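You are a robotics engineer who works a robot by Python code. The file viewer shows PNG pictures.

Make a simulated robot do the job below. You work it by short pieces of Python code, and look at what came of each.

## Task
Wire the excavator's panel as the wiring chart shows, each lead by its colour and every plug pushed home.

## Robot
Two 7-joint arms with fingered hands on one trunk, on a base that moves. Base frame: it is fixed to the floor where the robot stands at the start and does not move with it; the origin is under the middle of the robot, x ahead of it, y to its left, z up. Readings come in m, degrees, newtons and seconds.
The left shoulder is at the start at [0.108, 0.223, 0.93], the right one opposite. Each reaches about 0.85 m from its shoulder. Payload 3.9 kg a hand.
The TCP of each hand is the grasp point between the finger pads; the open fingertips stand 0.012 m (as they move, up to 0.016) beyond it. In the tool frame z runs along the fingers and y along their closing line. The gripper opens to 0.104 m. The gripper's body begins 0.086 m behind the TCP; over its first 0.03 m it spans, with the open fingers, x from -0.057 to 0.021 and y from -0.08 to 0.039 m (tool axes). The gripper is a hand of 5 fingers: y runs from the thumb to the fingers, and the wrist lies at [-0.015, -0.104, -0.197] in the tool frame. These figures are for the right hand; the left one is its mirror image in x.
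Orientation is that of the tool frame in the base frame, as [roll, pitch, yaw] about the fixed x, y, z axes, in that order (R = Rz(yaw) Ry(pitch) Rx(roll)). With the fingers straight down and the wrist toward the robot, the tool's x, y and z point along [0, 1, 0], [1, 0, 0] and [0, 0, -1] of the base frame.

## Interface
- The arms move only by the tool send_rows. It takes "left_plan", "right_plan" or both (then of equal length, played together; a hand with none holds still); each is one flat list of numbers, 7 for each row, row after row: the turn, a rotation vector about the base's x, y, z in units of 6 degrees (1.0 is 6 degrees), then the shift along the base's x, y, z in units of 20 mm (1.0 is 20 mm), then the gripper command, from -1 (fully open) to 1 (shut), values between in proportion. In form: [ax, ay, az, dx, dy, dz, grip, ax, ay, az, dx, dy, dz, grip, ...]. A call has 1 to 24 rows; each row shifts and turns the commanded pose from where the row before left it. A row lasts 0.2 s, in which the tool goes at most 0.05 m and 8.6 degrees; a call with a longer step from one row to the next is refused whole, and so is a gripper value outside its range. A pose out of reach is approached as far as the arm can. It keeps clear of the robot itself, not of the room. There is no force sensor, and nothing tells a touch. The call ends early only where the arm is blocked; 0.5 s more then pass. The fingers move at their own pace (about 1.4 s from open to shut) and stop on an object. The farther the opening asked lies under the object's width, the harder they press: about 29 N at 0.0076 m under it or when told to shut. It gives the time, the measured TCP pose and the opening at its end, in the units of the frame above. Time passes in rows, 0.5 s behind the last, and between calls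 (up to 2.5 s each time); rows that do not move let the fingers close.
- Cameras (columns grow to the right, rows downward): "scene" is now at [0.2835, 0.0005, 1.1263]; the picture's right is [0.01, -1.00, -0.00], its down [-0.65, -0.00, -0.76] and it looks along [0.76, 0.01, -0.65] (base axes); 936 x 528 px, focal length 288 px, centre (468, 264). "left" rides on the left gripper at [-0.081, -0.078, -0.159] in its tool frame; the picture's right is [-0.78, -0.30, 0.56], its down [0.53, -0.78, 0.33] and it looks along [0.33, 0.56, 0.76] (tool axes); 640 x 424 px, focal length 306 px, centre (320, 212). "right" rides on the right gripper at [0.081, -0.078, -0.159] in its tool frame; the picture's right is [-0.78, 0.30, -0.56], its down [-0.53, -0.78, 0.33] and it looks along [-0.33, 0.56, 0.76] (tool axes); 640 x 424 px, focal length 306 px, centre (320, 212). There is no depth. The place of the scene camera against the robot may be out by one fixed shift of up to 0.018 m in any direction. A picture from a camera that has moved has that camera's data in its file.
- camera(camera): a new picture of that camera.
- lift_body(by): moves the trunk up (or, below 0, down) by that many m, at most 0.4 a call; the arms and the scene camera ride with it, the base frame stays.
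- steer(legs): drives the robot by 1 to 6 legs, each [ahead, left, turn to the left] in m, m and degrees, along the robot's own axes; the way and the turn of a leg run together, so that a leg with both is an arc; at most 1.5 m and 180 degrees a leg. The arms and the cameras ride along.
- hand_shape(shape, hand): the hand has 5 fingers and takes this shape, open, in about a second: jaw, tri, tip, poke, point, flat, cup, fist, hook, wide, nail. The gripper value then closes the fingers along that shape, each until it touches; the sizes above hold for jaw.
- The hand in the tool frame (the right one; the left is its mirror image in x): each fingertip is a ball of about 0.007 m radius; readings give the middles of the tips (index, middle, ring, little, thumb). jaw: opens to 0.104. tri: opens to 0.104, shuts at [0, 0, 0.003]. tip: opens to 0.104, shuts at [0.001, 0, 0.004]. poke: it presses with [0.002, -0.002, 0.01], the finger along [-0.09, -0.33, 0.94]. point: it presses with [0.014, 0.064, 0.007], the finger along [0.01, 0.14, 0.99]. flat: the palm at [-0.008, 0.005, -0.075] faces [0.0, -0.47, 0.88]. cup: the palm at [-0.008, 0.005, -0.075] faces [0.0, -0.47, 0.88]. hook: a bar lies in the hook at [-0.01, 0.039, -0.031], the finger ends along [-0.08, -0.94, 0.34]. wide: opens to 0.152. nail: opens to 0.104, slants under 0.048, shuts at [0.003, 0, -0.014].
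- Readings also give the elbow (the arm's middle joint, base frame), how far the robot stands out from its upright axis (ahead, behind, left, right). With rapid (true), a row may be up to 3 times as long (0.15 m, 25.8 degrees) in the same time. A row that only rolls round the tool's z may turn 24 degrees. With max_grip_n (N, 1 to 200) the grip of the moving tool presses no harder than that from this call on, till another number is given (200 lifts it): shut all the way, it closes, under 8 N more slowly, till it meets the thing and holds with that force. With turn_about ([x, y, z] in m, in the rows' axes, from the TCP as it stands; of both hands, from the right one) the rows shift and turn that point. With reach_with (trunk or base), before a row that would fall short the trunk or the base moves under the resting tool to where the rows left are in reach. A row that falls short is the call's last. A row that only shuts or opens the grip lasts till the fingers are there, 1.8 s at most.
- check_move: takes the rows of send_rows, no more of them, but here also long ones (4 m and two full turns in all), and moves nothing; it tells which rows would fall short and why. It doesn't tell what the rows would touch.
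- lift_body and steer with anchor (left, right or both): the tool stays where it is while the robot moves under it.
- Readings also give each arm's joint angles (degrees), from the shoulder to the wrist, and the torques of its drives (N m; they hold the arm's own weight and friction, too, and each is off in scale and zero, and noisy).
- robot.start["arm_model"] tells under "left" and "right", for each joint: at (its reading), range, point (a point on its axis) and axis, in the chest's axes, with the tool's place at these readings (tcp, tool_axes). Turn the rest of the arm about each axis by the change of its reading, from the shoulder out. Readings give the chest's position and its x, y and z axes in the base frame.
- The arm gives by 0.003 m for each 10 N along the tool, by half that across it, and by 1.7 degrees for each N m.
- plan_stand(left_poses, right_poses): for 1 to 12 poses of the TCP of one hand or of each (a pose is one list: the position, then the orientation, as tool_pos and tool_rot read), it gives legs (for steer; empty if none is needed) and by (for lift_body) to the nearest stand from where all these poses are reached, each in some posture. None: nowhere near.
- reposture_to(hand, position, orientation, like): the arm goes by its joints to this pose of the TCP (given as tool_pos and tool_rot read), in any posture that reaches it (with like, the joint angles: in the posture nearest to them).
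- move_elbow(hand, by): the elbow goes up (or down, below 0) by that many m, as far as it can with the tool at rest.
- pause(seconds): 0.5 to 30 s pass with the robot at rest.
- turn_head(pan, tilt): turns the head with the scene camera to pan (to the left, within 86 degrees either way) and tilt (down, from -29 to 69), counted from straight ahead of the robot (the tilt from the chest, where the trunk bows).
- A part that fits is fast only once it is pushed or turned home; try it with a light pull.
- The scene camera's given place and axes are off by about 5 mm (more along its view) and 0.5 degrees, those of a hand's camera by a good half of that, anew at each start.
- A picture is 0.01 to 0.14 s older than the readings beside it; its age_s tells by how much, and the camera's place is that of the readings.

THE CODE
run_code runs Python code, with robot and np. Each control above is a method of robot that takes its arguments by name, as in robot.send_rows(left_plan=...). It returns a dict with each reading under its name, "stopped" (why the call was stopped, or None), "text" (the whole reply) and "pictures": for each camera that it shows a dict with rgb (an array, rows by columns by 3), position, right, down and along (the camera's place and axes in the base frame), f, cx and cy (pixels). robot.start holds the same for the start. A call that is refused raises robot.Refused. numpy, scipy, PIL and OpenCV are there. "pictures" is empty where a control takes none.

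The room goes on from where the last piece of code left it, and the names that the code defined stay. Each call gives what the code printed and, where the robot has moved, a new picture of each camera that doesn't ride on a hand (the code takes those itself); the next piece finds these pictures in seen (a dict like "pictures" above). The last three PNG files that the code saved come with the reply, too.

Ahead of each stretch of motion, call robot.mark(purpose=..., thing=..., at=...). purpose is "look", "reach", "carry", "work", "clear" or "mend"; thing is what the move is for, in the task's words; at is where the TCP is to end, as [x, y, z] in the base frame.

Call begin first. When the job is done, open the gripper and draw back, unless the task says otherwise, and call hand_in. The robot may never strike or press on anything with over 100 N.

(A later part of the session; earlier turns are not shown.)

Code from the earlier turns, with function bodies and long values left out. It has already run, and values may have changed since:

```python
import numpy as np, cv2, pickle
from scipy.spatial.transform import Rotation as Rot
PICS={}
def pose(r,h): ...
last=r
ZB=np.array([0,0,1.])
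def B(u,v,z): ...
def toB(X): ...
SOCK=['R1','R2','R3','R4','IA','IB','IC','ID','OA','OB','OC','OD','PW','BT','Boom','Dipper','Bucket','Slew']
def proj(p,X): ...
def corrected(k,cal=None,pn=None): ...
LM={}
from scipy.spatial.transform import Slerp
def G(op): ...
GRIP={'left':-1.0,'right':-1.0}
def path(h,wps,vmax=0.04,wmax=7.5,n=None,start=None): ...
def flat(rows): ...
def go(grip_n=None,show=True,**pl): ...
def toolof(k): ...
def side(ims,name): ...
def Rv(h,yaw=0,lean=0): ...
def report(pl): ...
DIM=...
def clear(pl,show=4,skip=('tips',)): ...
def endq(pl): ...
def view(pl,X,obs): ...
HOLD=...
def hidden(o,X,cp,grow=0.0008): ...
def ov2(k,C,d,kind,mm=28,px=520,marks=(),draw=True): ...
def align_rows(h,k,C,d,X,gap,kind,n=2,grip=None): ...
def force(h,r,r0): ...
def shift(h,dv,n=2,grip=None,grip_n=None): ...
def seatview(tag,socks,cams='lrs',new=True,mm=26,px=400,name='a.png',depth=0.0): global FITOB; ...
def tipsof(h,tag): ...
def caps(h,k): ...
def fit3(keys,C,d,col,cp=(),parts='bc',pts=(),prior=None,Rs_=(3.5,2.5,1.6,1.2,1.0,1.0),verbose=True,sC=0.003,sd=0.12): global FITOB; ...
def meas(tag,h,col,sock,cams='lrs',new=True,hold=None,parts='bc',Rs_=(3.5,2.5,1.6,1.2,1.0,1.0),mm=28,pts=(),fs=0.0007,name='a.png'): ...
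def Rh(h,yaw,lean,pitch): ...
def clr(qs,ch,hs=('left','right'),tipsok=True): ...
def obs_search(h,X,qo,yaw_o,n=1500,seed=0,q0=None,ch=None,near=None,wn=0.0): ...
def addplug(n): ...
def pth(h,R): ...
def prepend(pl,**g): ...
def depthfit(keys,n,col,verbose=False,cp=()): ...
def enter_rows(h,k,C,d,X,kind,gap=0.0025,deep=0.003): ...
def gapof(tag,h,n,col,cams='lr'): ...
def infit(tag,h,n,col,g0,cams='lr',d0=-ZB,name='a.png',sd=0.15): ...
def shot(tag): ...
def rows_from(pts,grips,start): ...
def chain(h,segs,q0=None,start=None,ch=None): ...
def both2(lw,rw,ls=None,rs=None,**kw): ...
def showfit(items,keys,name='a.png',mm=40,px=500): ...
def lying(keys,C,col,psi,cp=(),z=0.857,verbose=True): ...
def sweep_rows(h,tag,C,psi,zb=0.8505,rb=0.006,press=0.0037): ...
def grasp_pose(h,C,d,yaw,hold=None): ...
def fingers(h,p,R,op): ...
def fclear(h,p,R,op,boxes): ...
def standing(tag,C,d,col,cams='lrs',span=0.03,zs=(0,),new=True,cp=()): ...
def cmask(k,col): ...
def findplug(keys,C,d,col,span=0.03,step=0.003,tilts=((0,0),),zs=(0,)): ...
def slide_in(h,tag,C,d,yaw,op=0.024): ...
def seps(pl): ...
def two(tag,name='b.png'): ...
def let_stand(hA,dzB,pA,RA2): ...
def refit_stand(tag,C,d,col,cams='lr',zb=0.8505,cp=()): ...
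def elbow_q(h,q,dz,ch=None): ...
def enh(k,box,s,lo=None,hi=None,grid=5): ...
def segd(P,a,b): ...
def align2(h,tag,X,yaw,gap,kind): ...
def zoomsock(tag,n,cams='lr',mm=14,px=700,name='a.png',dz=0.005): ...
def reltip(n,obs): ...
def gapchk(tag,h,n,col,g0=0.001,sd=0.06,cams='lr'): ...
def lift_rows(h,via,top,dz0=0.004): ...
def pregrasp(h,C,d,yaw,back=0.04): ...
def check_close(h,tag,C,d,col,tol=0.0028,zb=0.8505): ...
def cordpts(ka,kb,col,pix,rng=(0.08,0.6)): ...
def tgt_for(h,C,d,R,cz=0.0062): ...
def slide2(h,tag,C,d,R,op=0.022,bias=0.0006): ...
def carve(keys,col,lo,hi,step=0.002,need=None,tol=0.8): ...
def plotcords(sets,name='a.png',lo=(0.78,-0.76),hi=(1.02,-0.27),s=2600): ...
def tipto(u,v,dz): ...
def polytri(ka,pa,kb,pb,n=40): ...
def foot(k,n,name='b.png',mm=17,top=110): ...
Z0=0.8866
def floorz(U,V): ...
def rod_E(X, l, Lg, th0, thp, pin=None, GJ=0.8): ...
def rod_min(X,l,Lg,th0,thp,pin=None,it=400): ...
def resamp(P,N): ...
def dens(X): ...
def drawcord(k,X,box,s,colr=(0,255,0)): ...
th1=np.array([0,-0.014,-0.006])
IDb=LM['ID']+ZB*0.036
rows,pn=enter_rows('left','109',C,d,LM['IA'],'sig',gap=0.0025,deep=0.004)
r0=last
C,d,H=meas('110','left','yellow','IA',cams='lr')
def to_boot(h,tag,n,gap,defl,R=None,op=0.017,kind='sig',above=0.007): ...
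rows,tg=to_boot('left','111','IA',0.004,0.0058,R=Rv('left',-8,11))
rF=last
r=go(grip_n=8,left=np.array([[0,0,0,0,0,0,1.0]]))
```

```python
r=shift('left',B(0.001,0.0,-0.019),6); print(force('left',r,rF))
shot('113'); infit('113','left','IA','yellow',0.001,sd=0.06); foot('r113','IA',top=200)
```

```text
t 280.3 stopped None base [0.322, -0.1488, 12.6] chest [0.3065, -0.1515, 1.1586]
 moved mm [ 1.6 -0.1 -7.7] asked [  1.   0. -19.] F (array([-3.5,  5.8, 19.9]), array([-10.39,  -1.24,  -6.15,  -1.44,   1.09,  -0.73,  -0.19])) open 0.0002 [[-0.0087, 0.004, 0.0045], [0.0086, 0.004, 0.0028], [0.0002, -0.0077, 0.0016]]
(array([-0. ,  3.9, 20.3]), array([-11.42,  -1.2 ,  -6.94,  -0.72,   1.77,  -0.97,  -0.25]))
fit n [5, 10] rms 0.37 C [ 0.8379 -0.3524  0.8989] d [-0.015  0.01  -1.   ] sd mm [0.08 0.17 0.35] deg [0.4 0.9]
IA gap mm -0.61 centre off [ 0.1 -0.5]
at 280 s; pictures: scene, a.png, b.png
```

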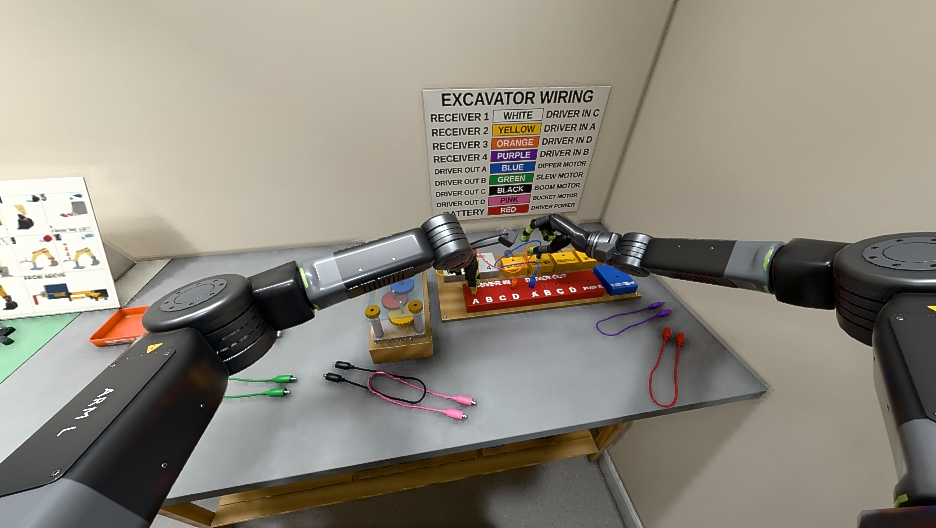

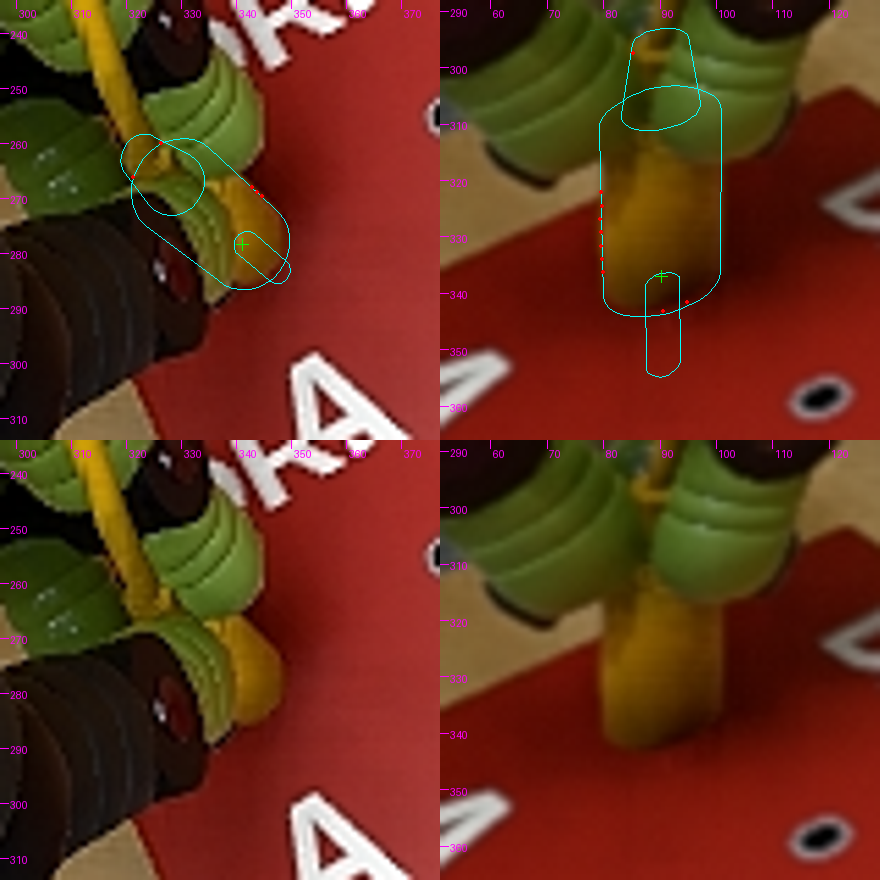

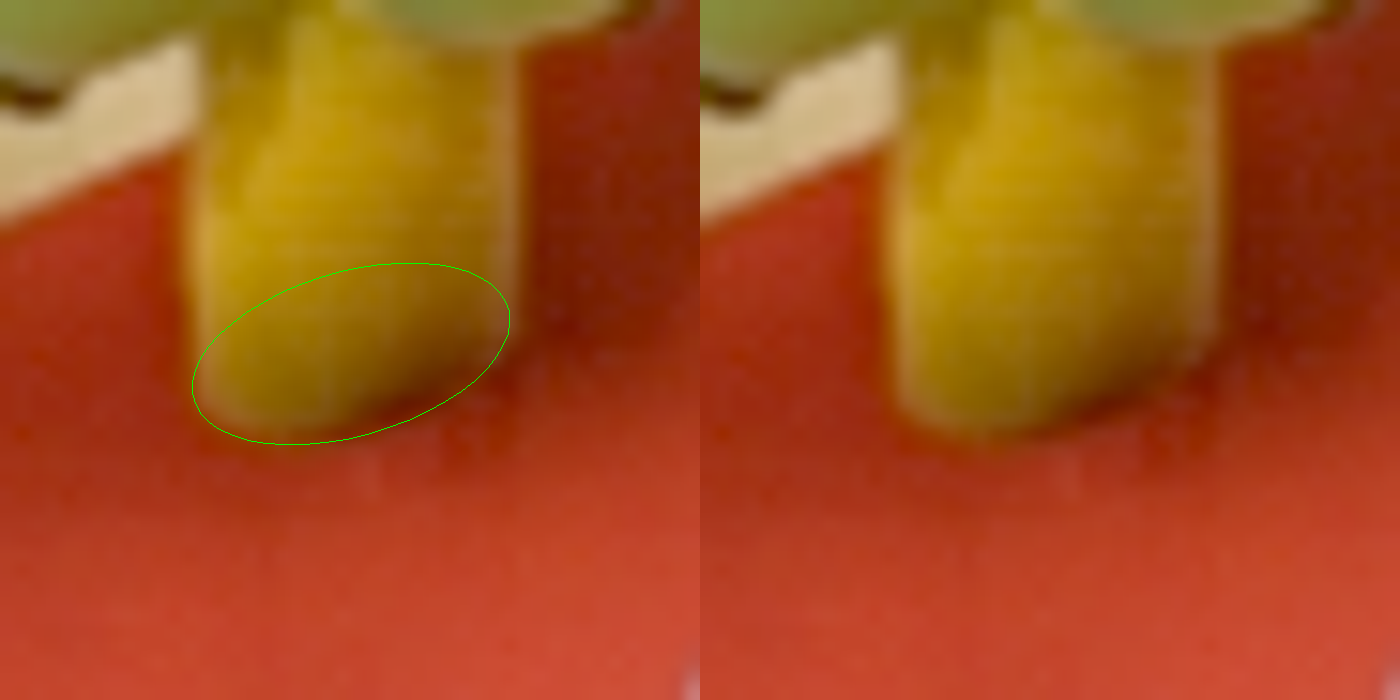

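```python
r=shift('left',B(0.0,0,0.0155),4); print(force('left',r,rF))
shot('114'); infit('114','left','IA','yellow',0.0,sd=0.06); foot('r114','IA',top=200)
```

```text
t 281.6 stopped None base [0.322, -0.1488, 12.6] chest [0.3104, -0.1515, 1.1576]
 moved mm [0.  1.1 2.7] asked [ 0.   0.  15.5] F (array([  2.3,  -3.6, -22.4]), array([11.95,  0.38,  7.56,  1.97, -1.58,  1.49,  0.37])) open 0.0001 [[-0.0091, 0.0048, 0.005], [0.0086, 0.004, 0.0028], [0.0002, -0.0077, 0.0016]]
(array([ 2.4,  0.3, -2.1]), array([ 0.53, -0.82,  0.62,  1.25,  0.19,  0.52,  0.12]))
fit n [5, 8] rms 0.5 C [ 0.8378 -0.3527  0.8993] d [-0.016  0.044 -0.999] sd mm [0.09 0.21 0.38] deg [0.6 1.6]
IA gap mm -0.25 centre off [ 0.  -0.8]
at 282 s; pictures: scene, a.png, b.png
```

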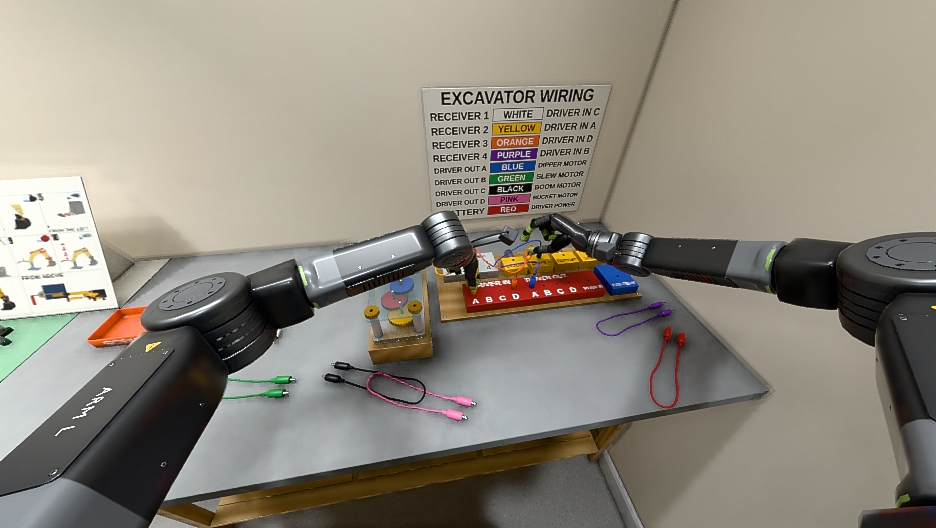

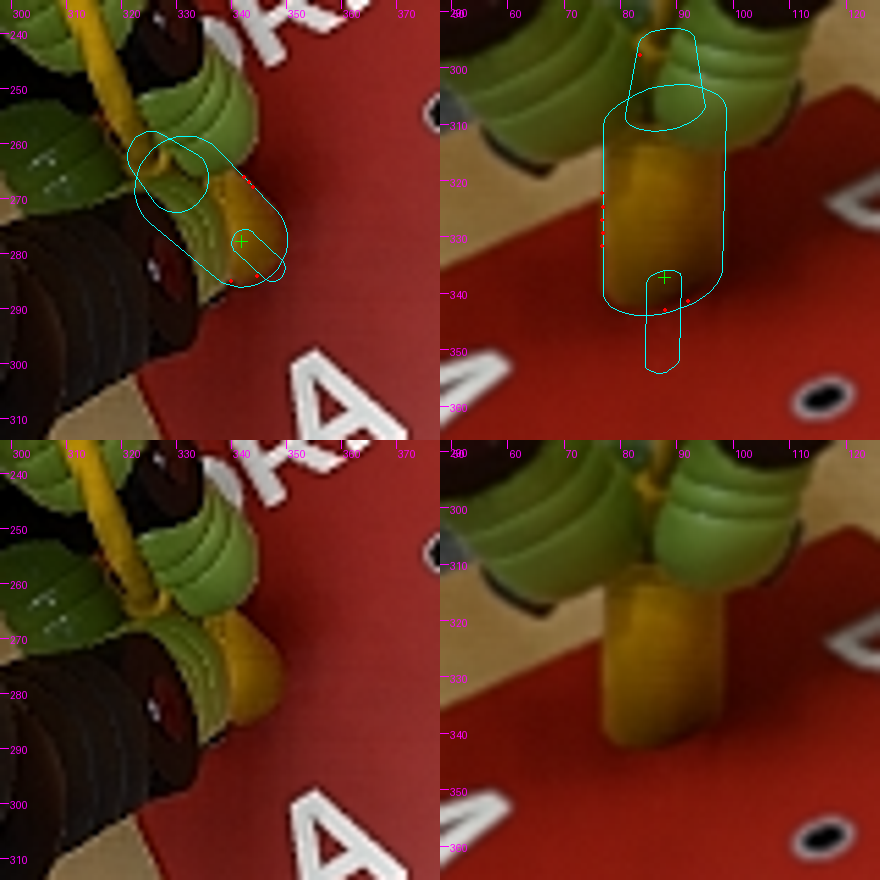

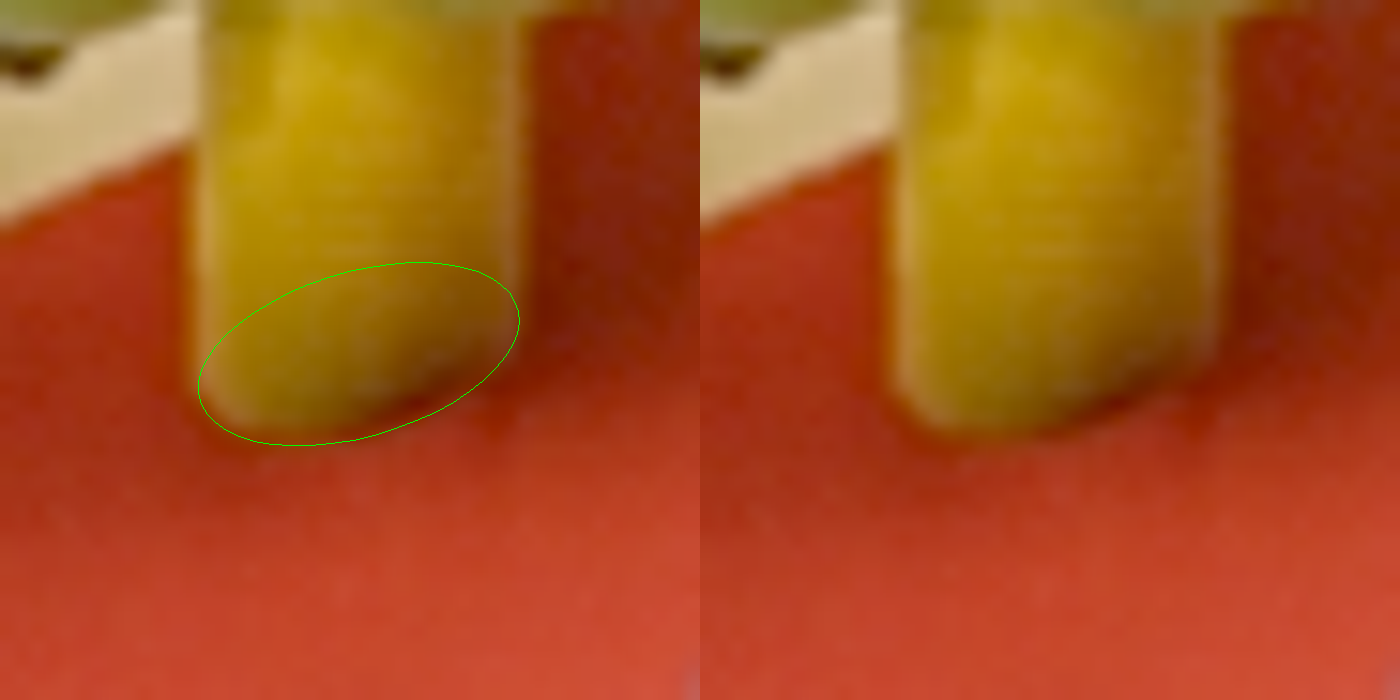

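```python
addplug('IA'); pL,RL=pose(last,'left'); GRIP['left']=G(0.03)
end=(B(.745,-.345,.985),Rh('left',-12,10,22))
rows=path('left',[(pL+B(0,0.007,0.03),RL),(pL+B(-0.008,0.018,0.08),RL),(B(.79,-.335,1.015),Rh('left',-10,10,10)),end],vmax=0.022)
pl={'left':rows}; report(pl); clear(pl); view(pl,LM['ID']+ZB*0.01,'left')
robot.mark(purpose='clear',thing='yellow plug in DRIVER IN A',at=end[0].tolist())
r=go(**prepend(pl))
seatview('115',['IA','ID'],cams='lr'); two('115')
```

```text
left 10 q [ 86.  18. -88. 115.  24. -83.  94.] elbow end [0.63 0.04 1.12] minV 0.001 minZ 1.108 wrist [ 0.59 -0.26  1.12] err 0.0 margin 29.0
[(-0.016, 'l:pIA', 0, 'tips'), (0.033, 'l:gear', 1, 'little'), (0.057, 'l:pR2', 0, 'fing'), (0.061, 'l:pR3', 0, 'fing')]
left cam sees at [419. 208.] dist 0.337 elev 41.0 az -18 [(0.046, 'l:wrist'), (0.05, 'l:thenar'), (0.052, 'l:tips')]
head [(-0.007, 'l:cam'), (0.012, 'l:bracket'), (0.028, 'l:wrist')]
t 284.9 stopped None base [0.322, -0.1488, 12.6] chest [0.3084, -0.1524, 1.1576]
  left [0.813, -0.1091, 0.9862] [157.7, 9.2, 91.6] open 0.0311 q [86.3, 18.2, -89.1, 114.8, 24.4, -82.2, 94.4] elbow [0.5886, 0.225, 1.1185]
at 285 s; pictures: scene, a.png, b.png
```

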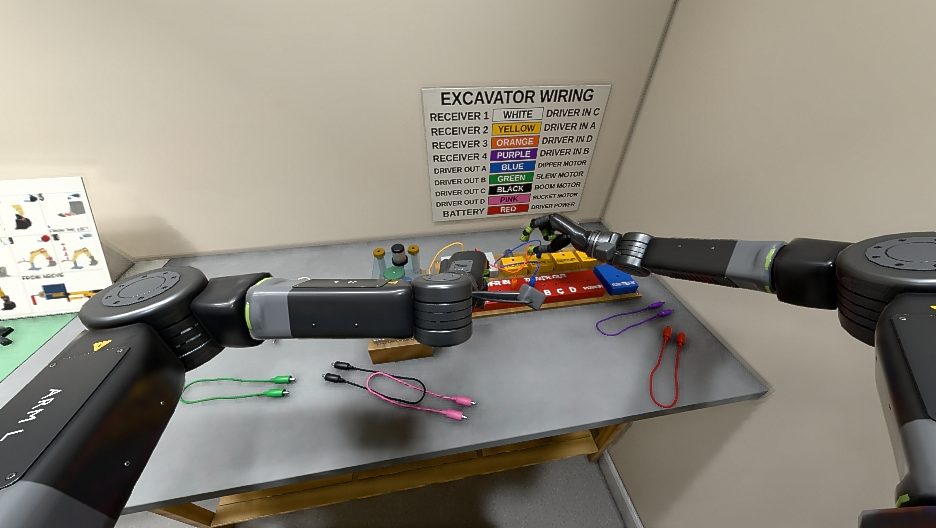

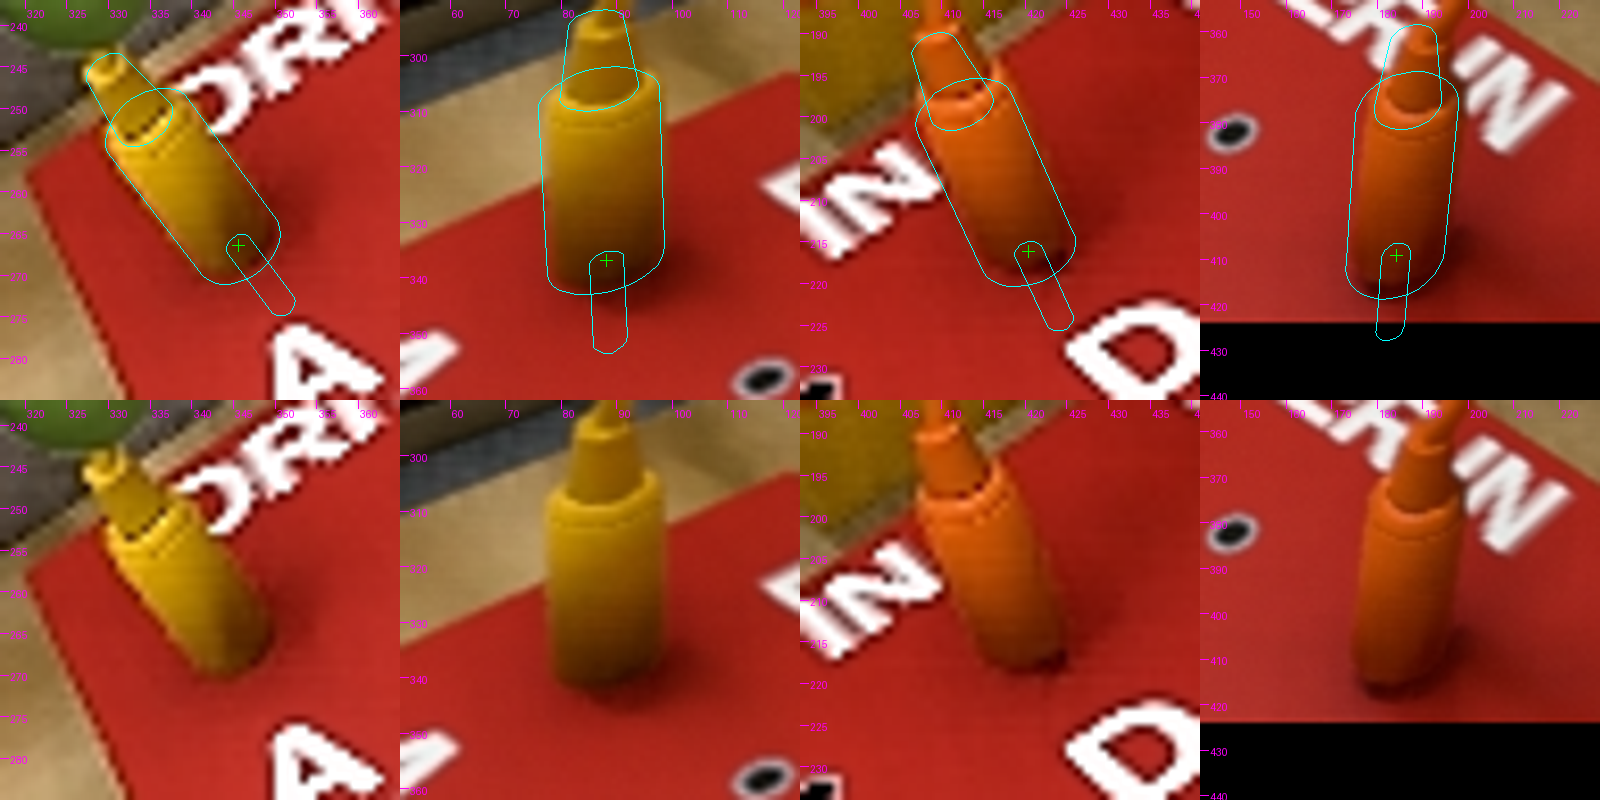

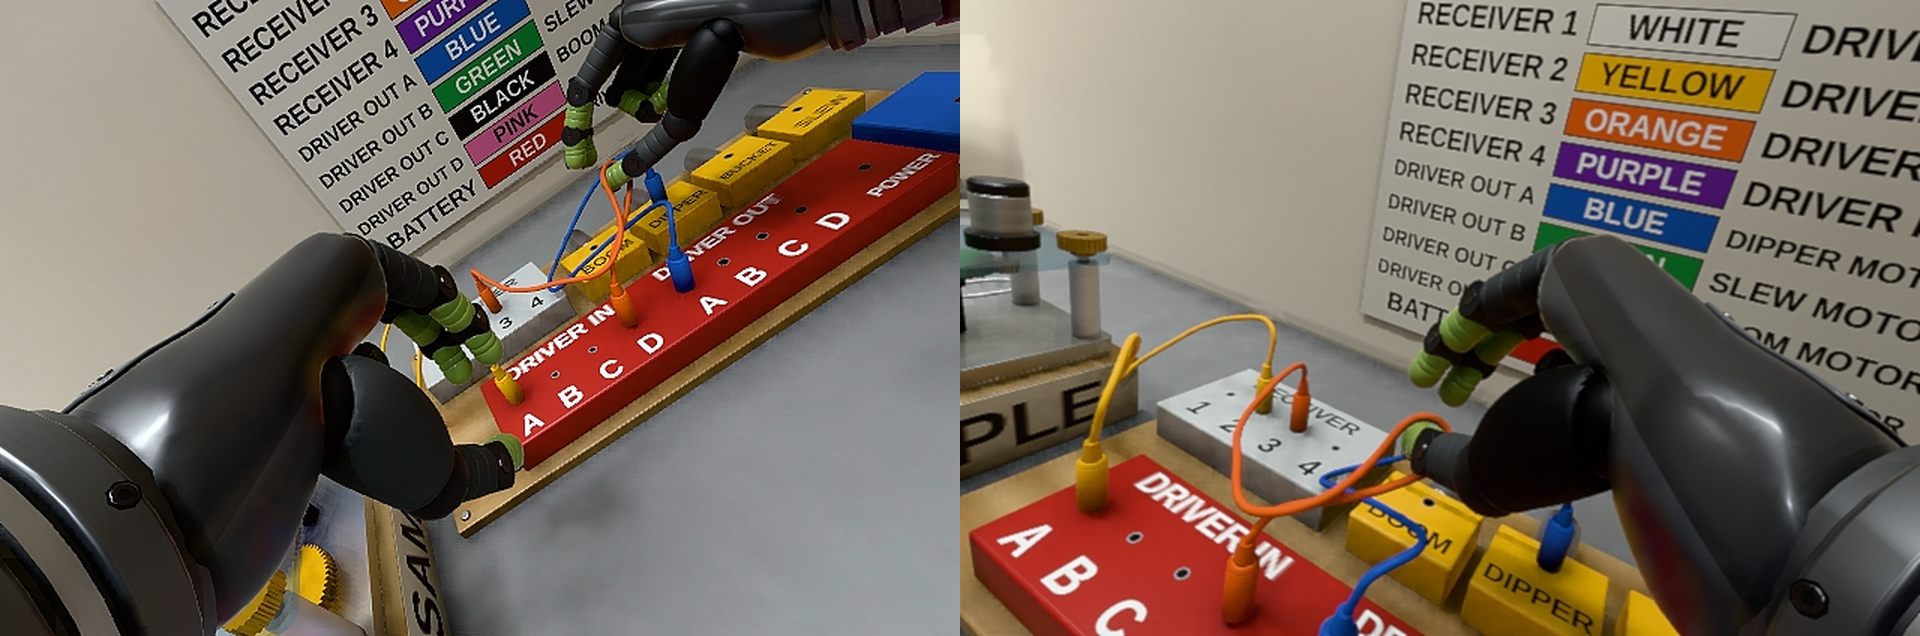

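```python
t,Rt=toolof('r115'); th2=np.array([0,-0.022,-0.004])
Rc=Rh('right',5,30,-18); P3=B(.864,-.488,Z0+0.083); ax=Rc@np.array([0,0.5,0.866]); print(toB(ax), toB((IDb-P3)/np.linalg.norm(IDb-P3)))
P0=t+Rt@th1
wps=[]
for f in (0.33,0.66,1.0):
    R_=Slerp([0,1],Rot.from_matrix([Rt,Rc]))(f).as_matrix(); wps.append((P0+(P3-P0)*f-R_@(th1+(th2-th1)*f),R_,G(0.012+0.016*f)))
wps.append((P3-ax*0.02-Rc@th2,Rc,None,0.01))
rows=path('right',wps,vmax=0.014,wmax=7,start=(t,Rt)); pl={'right':rows}; report(pl); clear(pl)
p_,R_=t.copy(),Rt.copy(); o=[]
for row in rows:
    p_=p_+row[3:6]*0.02; R_=Rot.from_rotvec(row[:3]*6,degrees=True).as_matrix()@R_; o.append(float(round(np.linalg.norm(p_+R_@th2-IDb),3)))
print(o)
robot.mark(purpose='clear',thing='orange slack off the thumb',at=wps[-1][0].tolist())
r=go(**pl); shot('116'); two('116')
```

```text
[ 0.2051  0.4526 -0.8678] [-0.4111  0.5916 -0.6936]
right 12 q [ 107.   22. -147.   37.   -7.   60.  171.] elbow end [ 0.56 -0.6   1.22] minV -0.709 minZ 1.187 wrist [ 0.85 -0.63  1.15] err 0.0303 margin 0.0
[(0.022, 'r:pDipper', 9, 'little'), (0.034, 'r:pOA', 7, 'tips'), (0.041, 'r:pID', 7, 'tips'), (0.068, 'r:wallR', 0, 'elbow')]
[0.075, 0.074, 0.073, 0.073, 0.072, 0.071, 0.07, 0.068, 0.068, 0.07, 0.079, 0.084]
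t 287.6 stopped None base [0.322, -0.1488, 12.6] chest [0.31, -0.1516, 1.1574]
  right [0.9901, -0.2065, 0.9701] [-161.6, -29.8, 104.9] open 0.0274 q [113.2, 23.8, -147.7, 49.4, -6.8, 52.1, 171.9] elbow [0.7051, -0.4185, 1.2487]
at 288 s; pictures: scene, b.png
```

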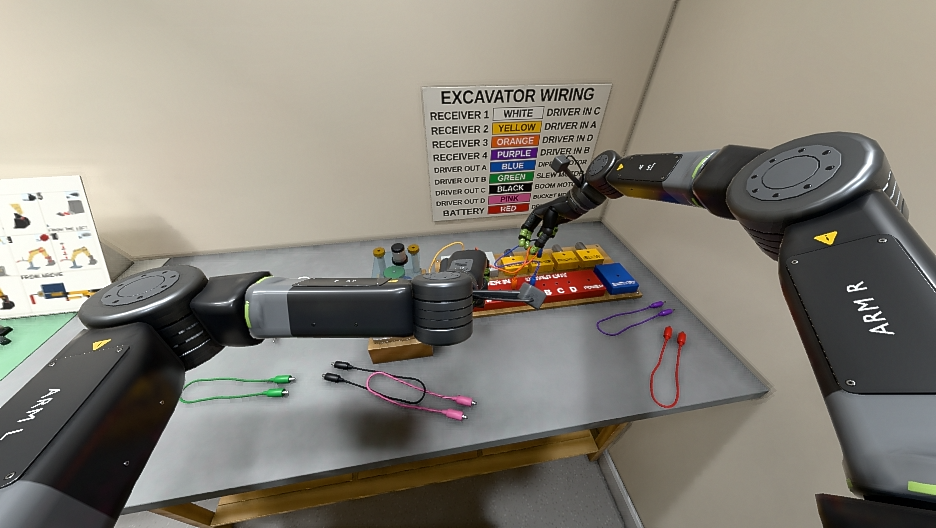

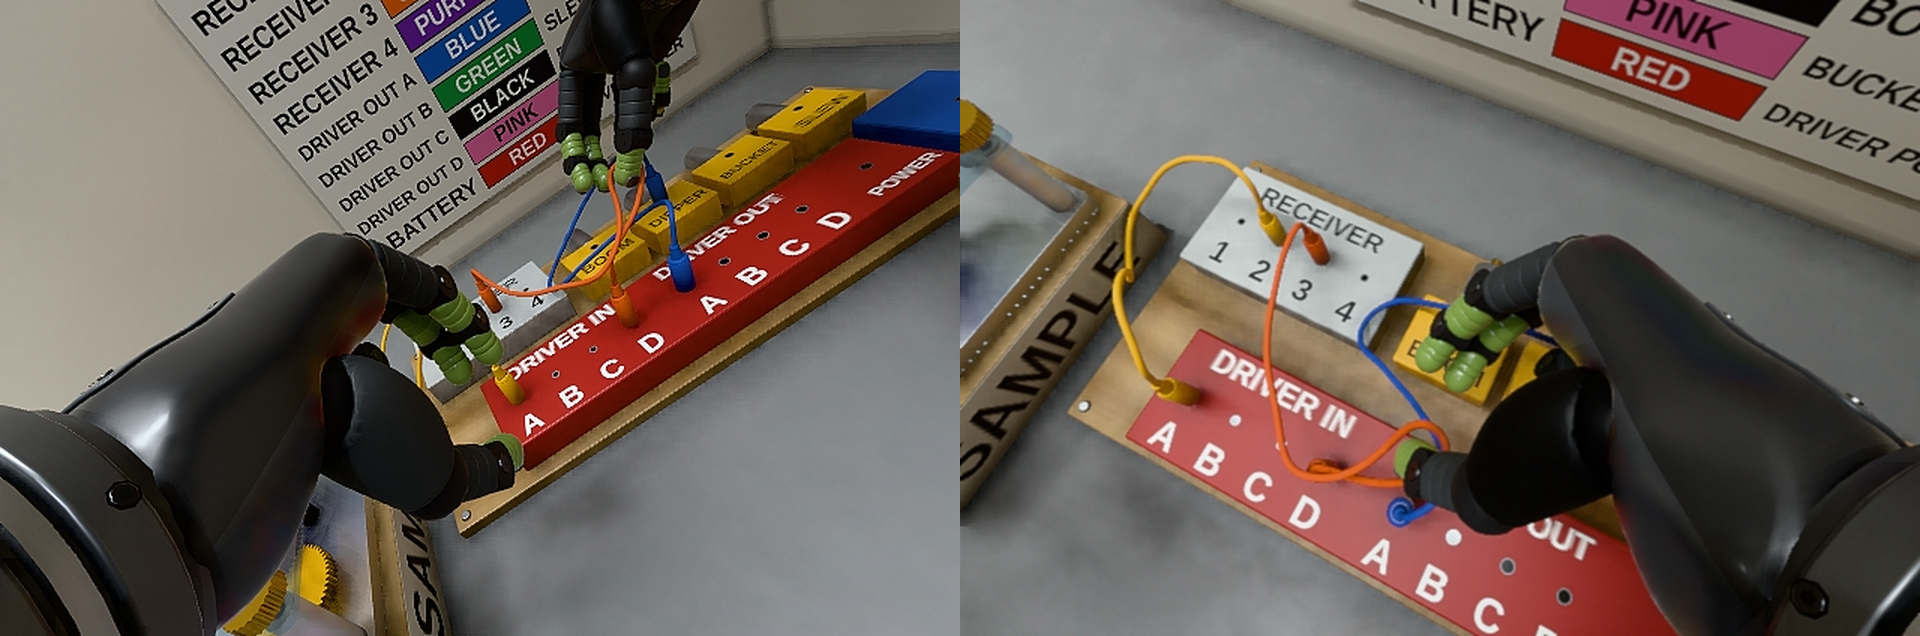

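```python
print(r['text'][:1500])
t,Rt=toolof('r116'); print(toB(t),toB(wps[-1][0]),toB(wps[-2][0]),np.degrees(Rot.from_matrix(Rt@Rc.T).magnitude()))
print('thumb',toB(t+Rt@np.array(last['right_fingertips'][4]))-[0,0,Z0])
side([enh('l116',(360,70,480,230),5),enh('r116',(190,220,370,370),5.3)],'a.png')
```

```text
t: 287.6
left_tool_pos: [0.8133, -0.1087, 0.9864]
left_tool_rot: [157.8, 9.3, 91.7]
left_opening: 0.0311
left_shape: tri
left_fingertips: [[-0.0091, 0.0219, 0.0042], [0.0086, 0.0225, 0.0036], [0.0243, -0.0071, -0.0542], [0.0359, -0.0083, -0.0619], [-0.0002, -0.0229, 0.0033]]
left_joint angles: [86.5, 18.1, -88.9, 114.8, 24.8, -82.5, 94.2]
left_joint torques: [13.91, 0.59, 6.16, 0.56, -1.07, 0.14, 0.0]
left_elbow: [0.5872, 0.2274, 1.1194]
right_tool_pos: [0.9901, -0.2065, 0.9701]
right_tool_rot: [-161.6, -29.8, 104.9]
right_opening: 0.0274
right_shape: tri
right_fingertips: [[0.0092, 0.0207, 0.0041], [-0.0081, 0.0205, 0.0035], [-0.0253, -0.006, -0.0551], [-0.0358, -0.0084, -0.061], [-0.0005, -0.0223, 0.0038]]
right_joint angles: [113.2, 23.8, -147.7, 49.4, -6.8, 52.1, 171.9]
right_joint torques: [18.37, -1.76, 4.14, -4.67, 0.52, -0.28, -0.04]
right_elbow: [0.7051, -0.4185, 1.2487]
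right hand out of reach, approached as far as the arm can: row 12 (row 12: joint 3, 7 at its end (1 is at the shoulder); short by 0.007 m and 1.0 degrees)
right joints allow a turn about the tool's z of: [0.0, -30.0]
trunk travel left (down, up): [-0.273, 0.118]
robot x, y, heading: [0.322, -0.1488, 12.6]
stands out: [0.71, 0.382, 0.359, 0.421]
chest position: [0.31, -0.1516, 1.1574]
chest axes: [[0.9747, 0.2165, -0.0555], [-0.2168, 0.9762, 0.0009], [0.0544, 0.0111, 0.9985]]
head pan, tilt: [-5.1, 36.0]
[ 0.8828 -0.4939  0.9702] [ 0.8795 -0.4933  0.9769] [ 0.8836 -0.4843  0.9595] 2.8627741731153966
thumb [ 0.8604 -0.495   0.0863]
at 288 s; pictures: a.png
```

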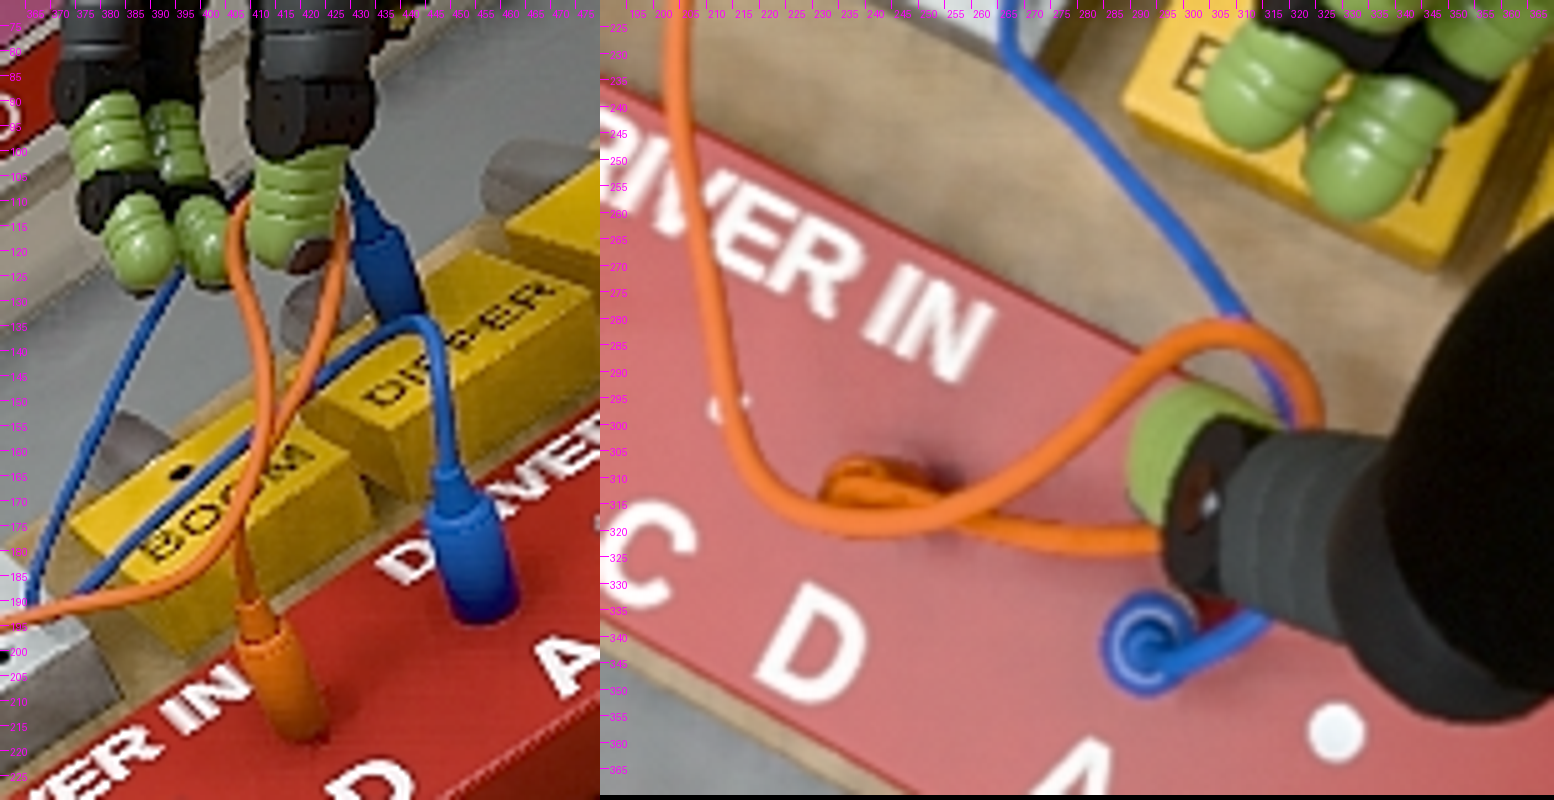

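```python
tb=np.array(last['right_fingertips'][4])
for P4,(yw,ln,pt) in [((.84,-.48,.112),(5,30,-18)),((.835,-.482,.112),(8,30,-10)),((.83,-.48,.112),(10,28,-5))]:
    R4=Rh('right',yw,ln,pt); P=B(P4[0],P4[1],P4[2]+Z0)
    rows=path('right',[(P-R4@tb,R4)],vmax=0.012,start=(t,Rt)); report({'right':rows}); clear({'right':rows})
    ax=R4@np.array([0,0.5,0.866]); w=IDb-P; print(np.linalg.norm(w).round(3),np.degrees(np.arccos(ax@w/np.linalg.norm(w))).round()); print(robot.check_move(right_plan=flat(rows))['text'][:200])
```

```text
right 4 q [ 111.   24. -147.   43.   -8.   58.  172.] elbow end [ 0.55 -0.61  1.23] minV -0.61 minZ 1.234 wrist [ 0.85 -0.63  1.16] err 0.0459 margin 0.0
[(0.039, 'r:pOA', 0, 'tips'), (0.045, 'r:pDipper', 0, 'little'), (0.052, 'r:pID', 0, 'tips'), (0.104, 'r:panel', 0, 'mcp2')]
0.083 15.0
right hand would fall short: row 2, 3 (row 2: joint 3, 7 at its end (1 is at the shoulder); short by 0.014 m and 2.0 degrees; another posture of the arm reaches the last pose; with reach_with the robo
right 5 q [ 122.   30. -147.   66.  -11.   42.  172.] elbow end [ 0.52 -0.64  1.28] minV -0.637 minZ 1.248 wrist [ 0.8  -0.6   1.18] err 0.0057 margin 0.0
[(0.039, 'r:pOA', 0, 'tips'), (0.05, 'r:pDipper', 0, 'little'), (0.05, 'r:pID', 0, 'tips'), (0.108, 'r:panel', 0, 'mcp2')]
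0.083 18.0
every row is in reach
right fingertips at the last pose, as now bent (base frame): [[0.977, -0.184, 0.996], [0.982, -0.198, 0.987], [0.982, -0.247, 1.034], [0.987, -0.258, 1.034], [0.942, -0.21, 0.999
right 5 q [ 125.   32. -147.   73.  -13.   35.  169.] elbow end [ 0.5  -0.65  1.29] minV -0.648 minZ 1.252 wrist [ 0.78 -0.6   1.18] err 0.0 margin 0.0
[(0.039, 'r:pOA', 0, 'tips'), (0.049, 'r:pID', 1, 'tips'), (0.052, 'r:pDipper', 0, 'little'), (0.11, 'r:panel', 0, 'mcp2')]
0.083 18.0
every row is in reach
right fingertips at the last pose, as now bent (base frame): [[0.97, -0.182, 0.999], [0.977, -0.196, 0.991], [0.975, -0.245, 1.038], [0.98, -0.256, 1.038], [0.936, -0.209, 1.0]]
at 288 s; pictures: scene
```

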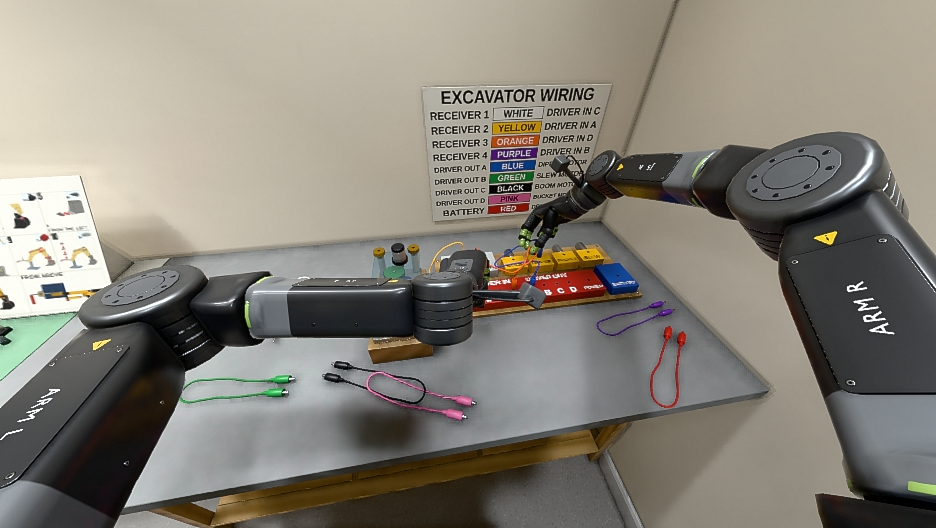

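```python
R4=Rh('right',10,28,-4); P=B(.828,-.482,Z0+.113); P5=B(.812,-.487,Z0+.132)
ax=R4@np.array([0,0.5,0.866]); w=IDb-P5; print(np.linalg.norm(w).round(3),np.degrees(np.arccos(ax@w/np.linalg.norm(w))).round())
rows=path('right',[(P-R4@tb,R4),(P5-R4@tb,R4)],vmax=0.013,start=(t,Rt)); report({'right':rows}); clear({'right':rows})
txt=robot.check_move(right_plan=flat(rows))['text']; print(txt[:60])
if txt.startswith('every'):
    r=go(right=rows); shot('117'); two('117')
```

```text
0.107 12.0
right 7 q [ 129.   36. -147.   79.  -17.   34.  172.] elbow end [ 0.48 -0.66  1.3 ] minV -0.664 minZ 1.253 wrist [ 0.76 -0.6   1.2 ] err 0.0015 margin 0.0
[(0.039, 'r:pOA', 0, 'tips'), (0.048, 'r:pID', 1, 'tips'), (0.053, 'r:pDipper', 0, 'little'), (0.11, 'r:panel', 0, 'mcp2')]
every row is in reach
right fingertips at the last pose, as 
t 289.4 stopped None base [0.322, -0.1488, 12.6] chest [0.3089, -0.1508, 1.158]
  right [0.9424, -0.2135, 1.0204] [-175.3, -27.8, 114.8] open 0.0274 q [129.7, 35.3, -147.9, 79.0, -16.5, 33.8, 172.1] elbow [0.6581, -0.4862, 1.307]
at 289 s; pictures: scene, b.png
```

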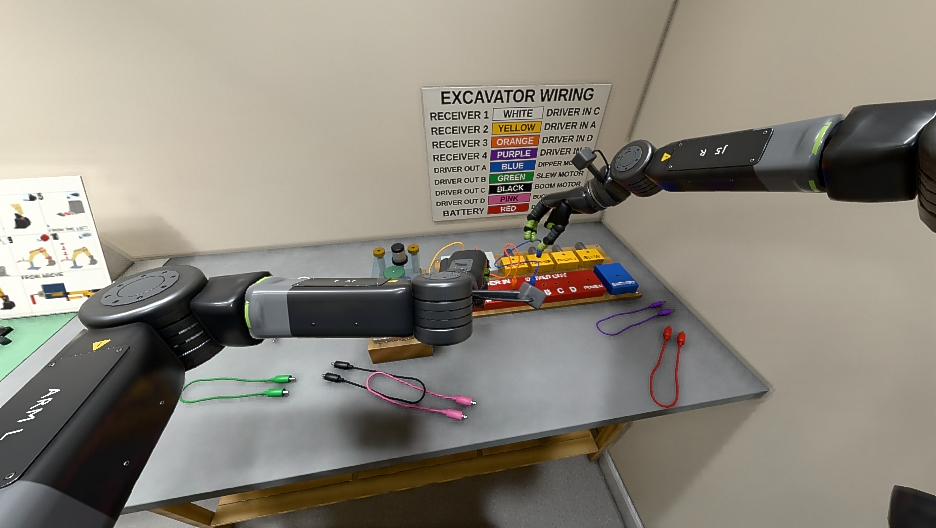

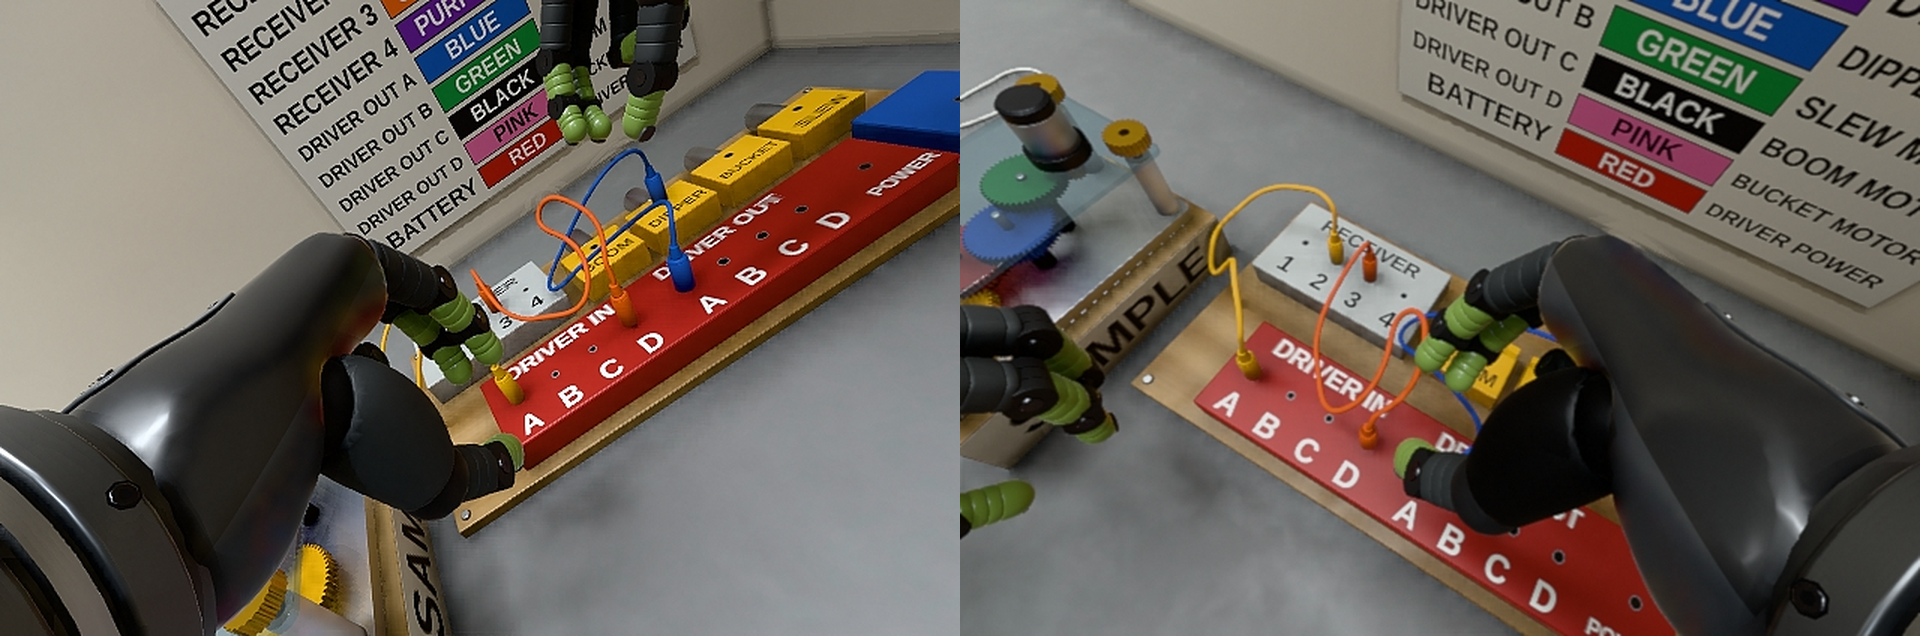

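```python
shot('118'); side([enh('l118',(290,110,450,270),4.5),enh('r118',(180,140,340,310),4.3)],'a.png')
```

```text
at 289 s; pictures: a.png
```

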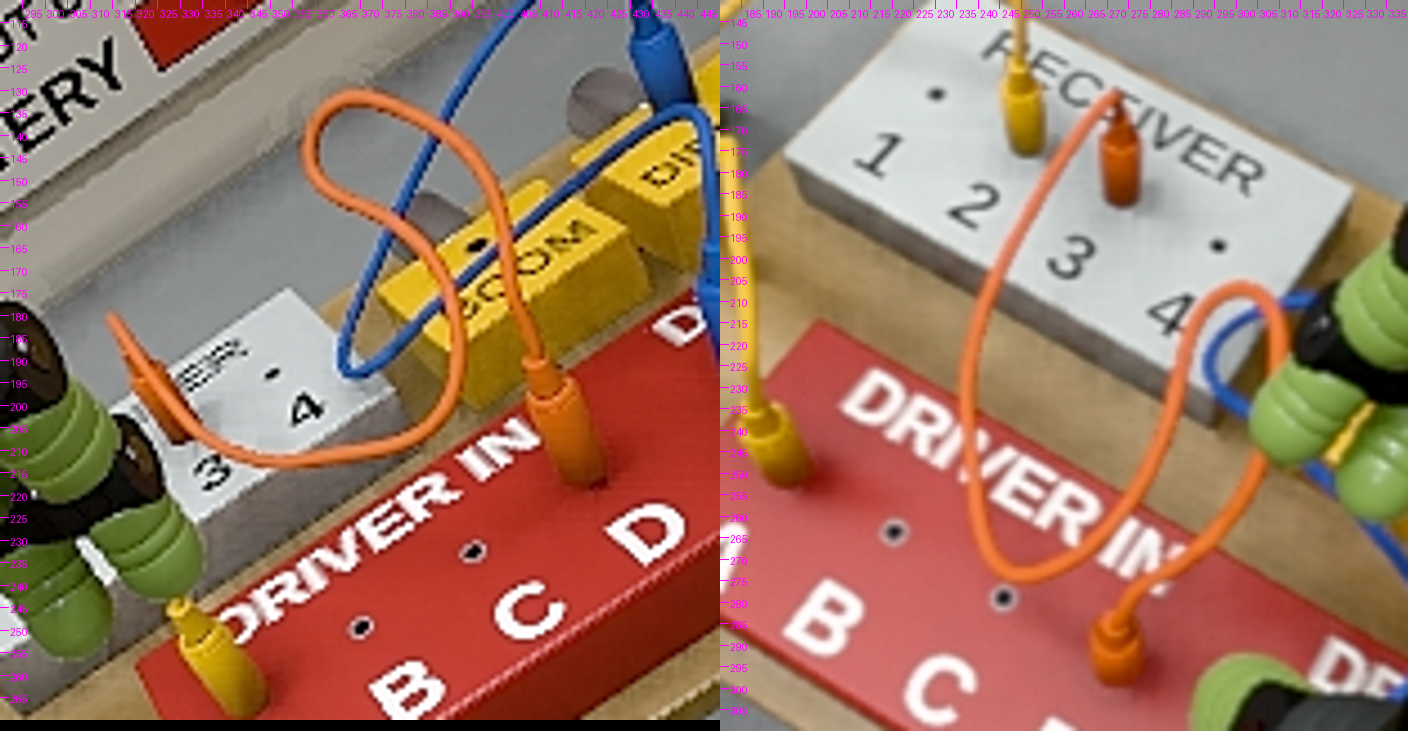

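```python
print({k:toB(v).round(4).tolist() for k,v in LM.items() if k not in SOCK})
ks=[k for k in PICS if k[0] in 'lr' and all(20<x<y-20 for x,y in zip(proj(corrected(k),B(.74,-.787,.857)),(640,424))) and (B(.74,-.787,.857)-corrected(k)['position'])@corrected(k)['along']>0.05]
print([(k,round(np.linalg.norm(B(.74,-.787,.857)-corrected(k)['position']),2)) for k in ks])
enh('s118',(585,285,700,360),10).save('a.png')
```

```text
{'b1': [0.7438, -0.3833, 0.8583], 'b2': [0.724, -0.3947, 0.8583], 'e1': [0.6731, -0.7507, 0.8584], 'e2': [0.6544, -0.7696, 0.8584], 'g1': [0.7052, 0.039, 0.8587], 'g2': [0.6796, 0.0425, 0.8584], 'k1': [0.7152, -0.0659, 0.8585], 'k2': [0.6915, -0.052, 0.8584], 'kBL': [0.9086, -0.1488, 0.9847], 'kBR': [0.9076, -0.2249, 0.9843], 'kFL': [0.7333, -0.1457, 0.9842], 'kFR': [0.7319, -0.2219, 0.9839], 'o1': [0.6153, -0.496, 0.8583], 'o2': [0.5932, -0.4861, 0.8583], 'p1': [0.6046, -0.2893, 0.8587], 'p2': [0.5845, -0.2699, 0.8585], 'u1': [0.7506, -0.7852, 0.8584], 'u2': [0.7245, -0.7877, 0.8584], 'w1': [0.6224, 0.0148, 0.8582], 'w2': [0.5973, 0.0212, 0.8582], 'y1': [0.6965, -0.5189, 0.8586], 'y2': [0.6822, -0.4977, 0.8581]}
[('r0', np.float64(0.83)), ('r2', np.float64(0.83)), ('r3', np.float64(0.83)), ('r4', np.float64(0.61)), ('r59', np.float64(0.48)), ('r60', np.float64(0.45)), ('r61', np.float64(0.45)), ('r62', np.float64(0.64)), ('r62b', np.float64(0.64)), ('r63', np.float64(0.64)), ('r66', np.float64(0.48)), ('r67', np.float64(0.46)), ('r68', np.float64(0.54)), ('r69', np.float64(0.54)), ('l80', np.float64(0.38)), ('l83', np.float64(0.69)), ('l84', np.float64(0.69)), ('r84', np.float64(0.47)), ('r85', np.float64(0.51)), ('r86', np.float64(0.51)), ('l87', np.float64(0.69)), ('r87', np.float64(0.48)), ('l88', np.float64(0.69)), ('r88', np.float64(0.5)),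 ('l89', np.float64(0.69)), ('r89', np.float64(0.5)), ('r89c', np.float64(0.5)), ('r90', np.float64(0.58)), ('r91', np.float64(0.61)), ('r91b', np.float64(0.61)), ('r92', np.float64(0.61)), ('r93', np.float64(0.61)), ('r94', np.float64(0.61)), ('r106', np.float64(0.53)), ('r107', np.float64(0.49)), ('r108', np.float64(0.5))]
at 289 s; pictures: a.png
```

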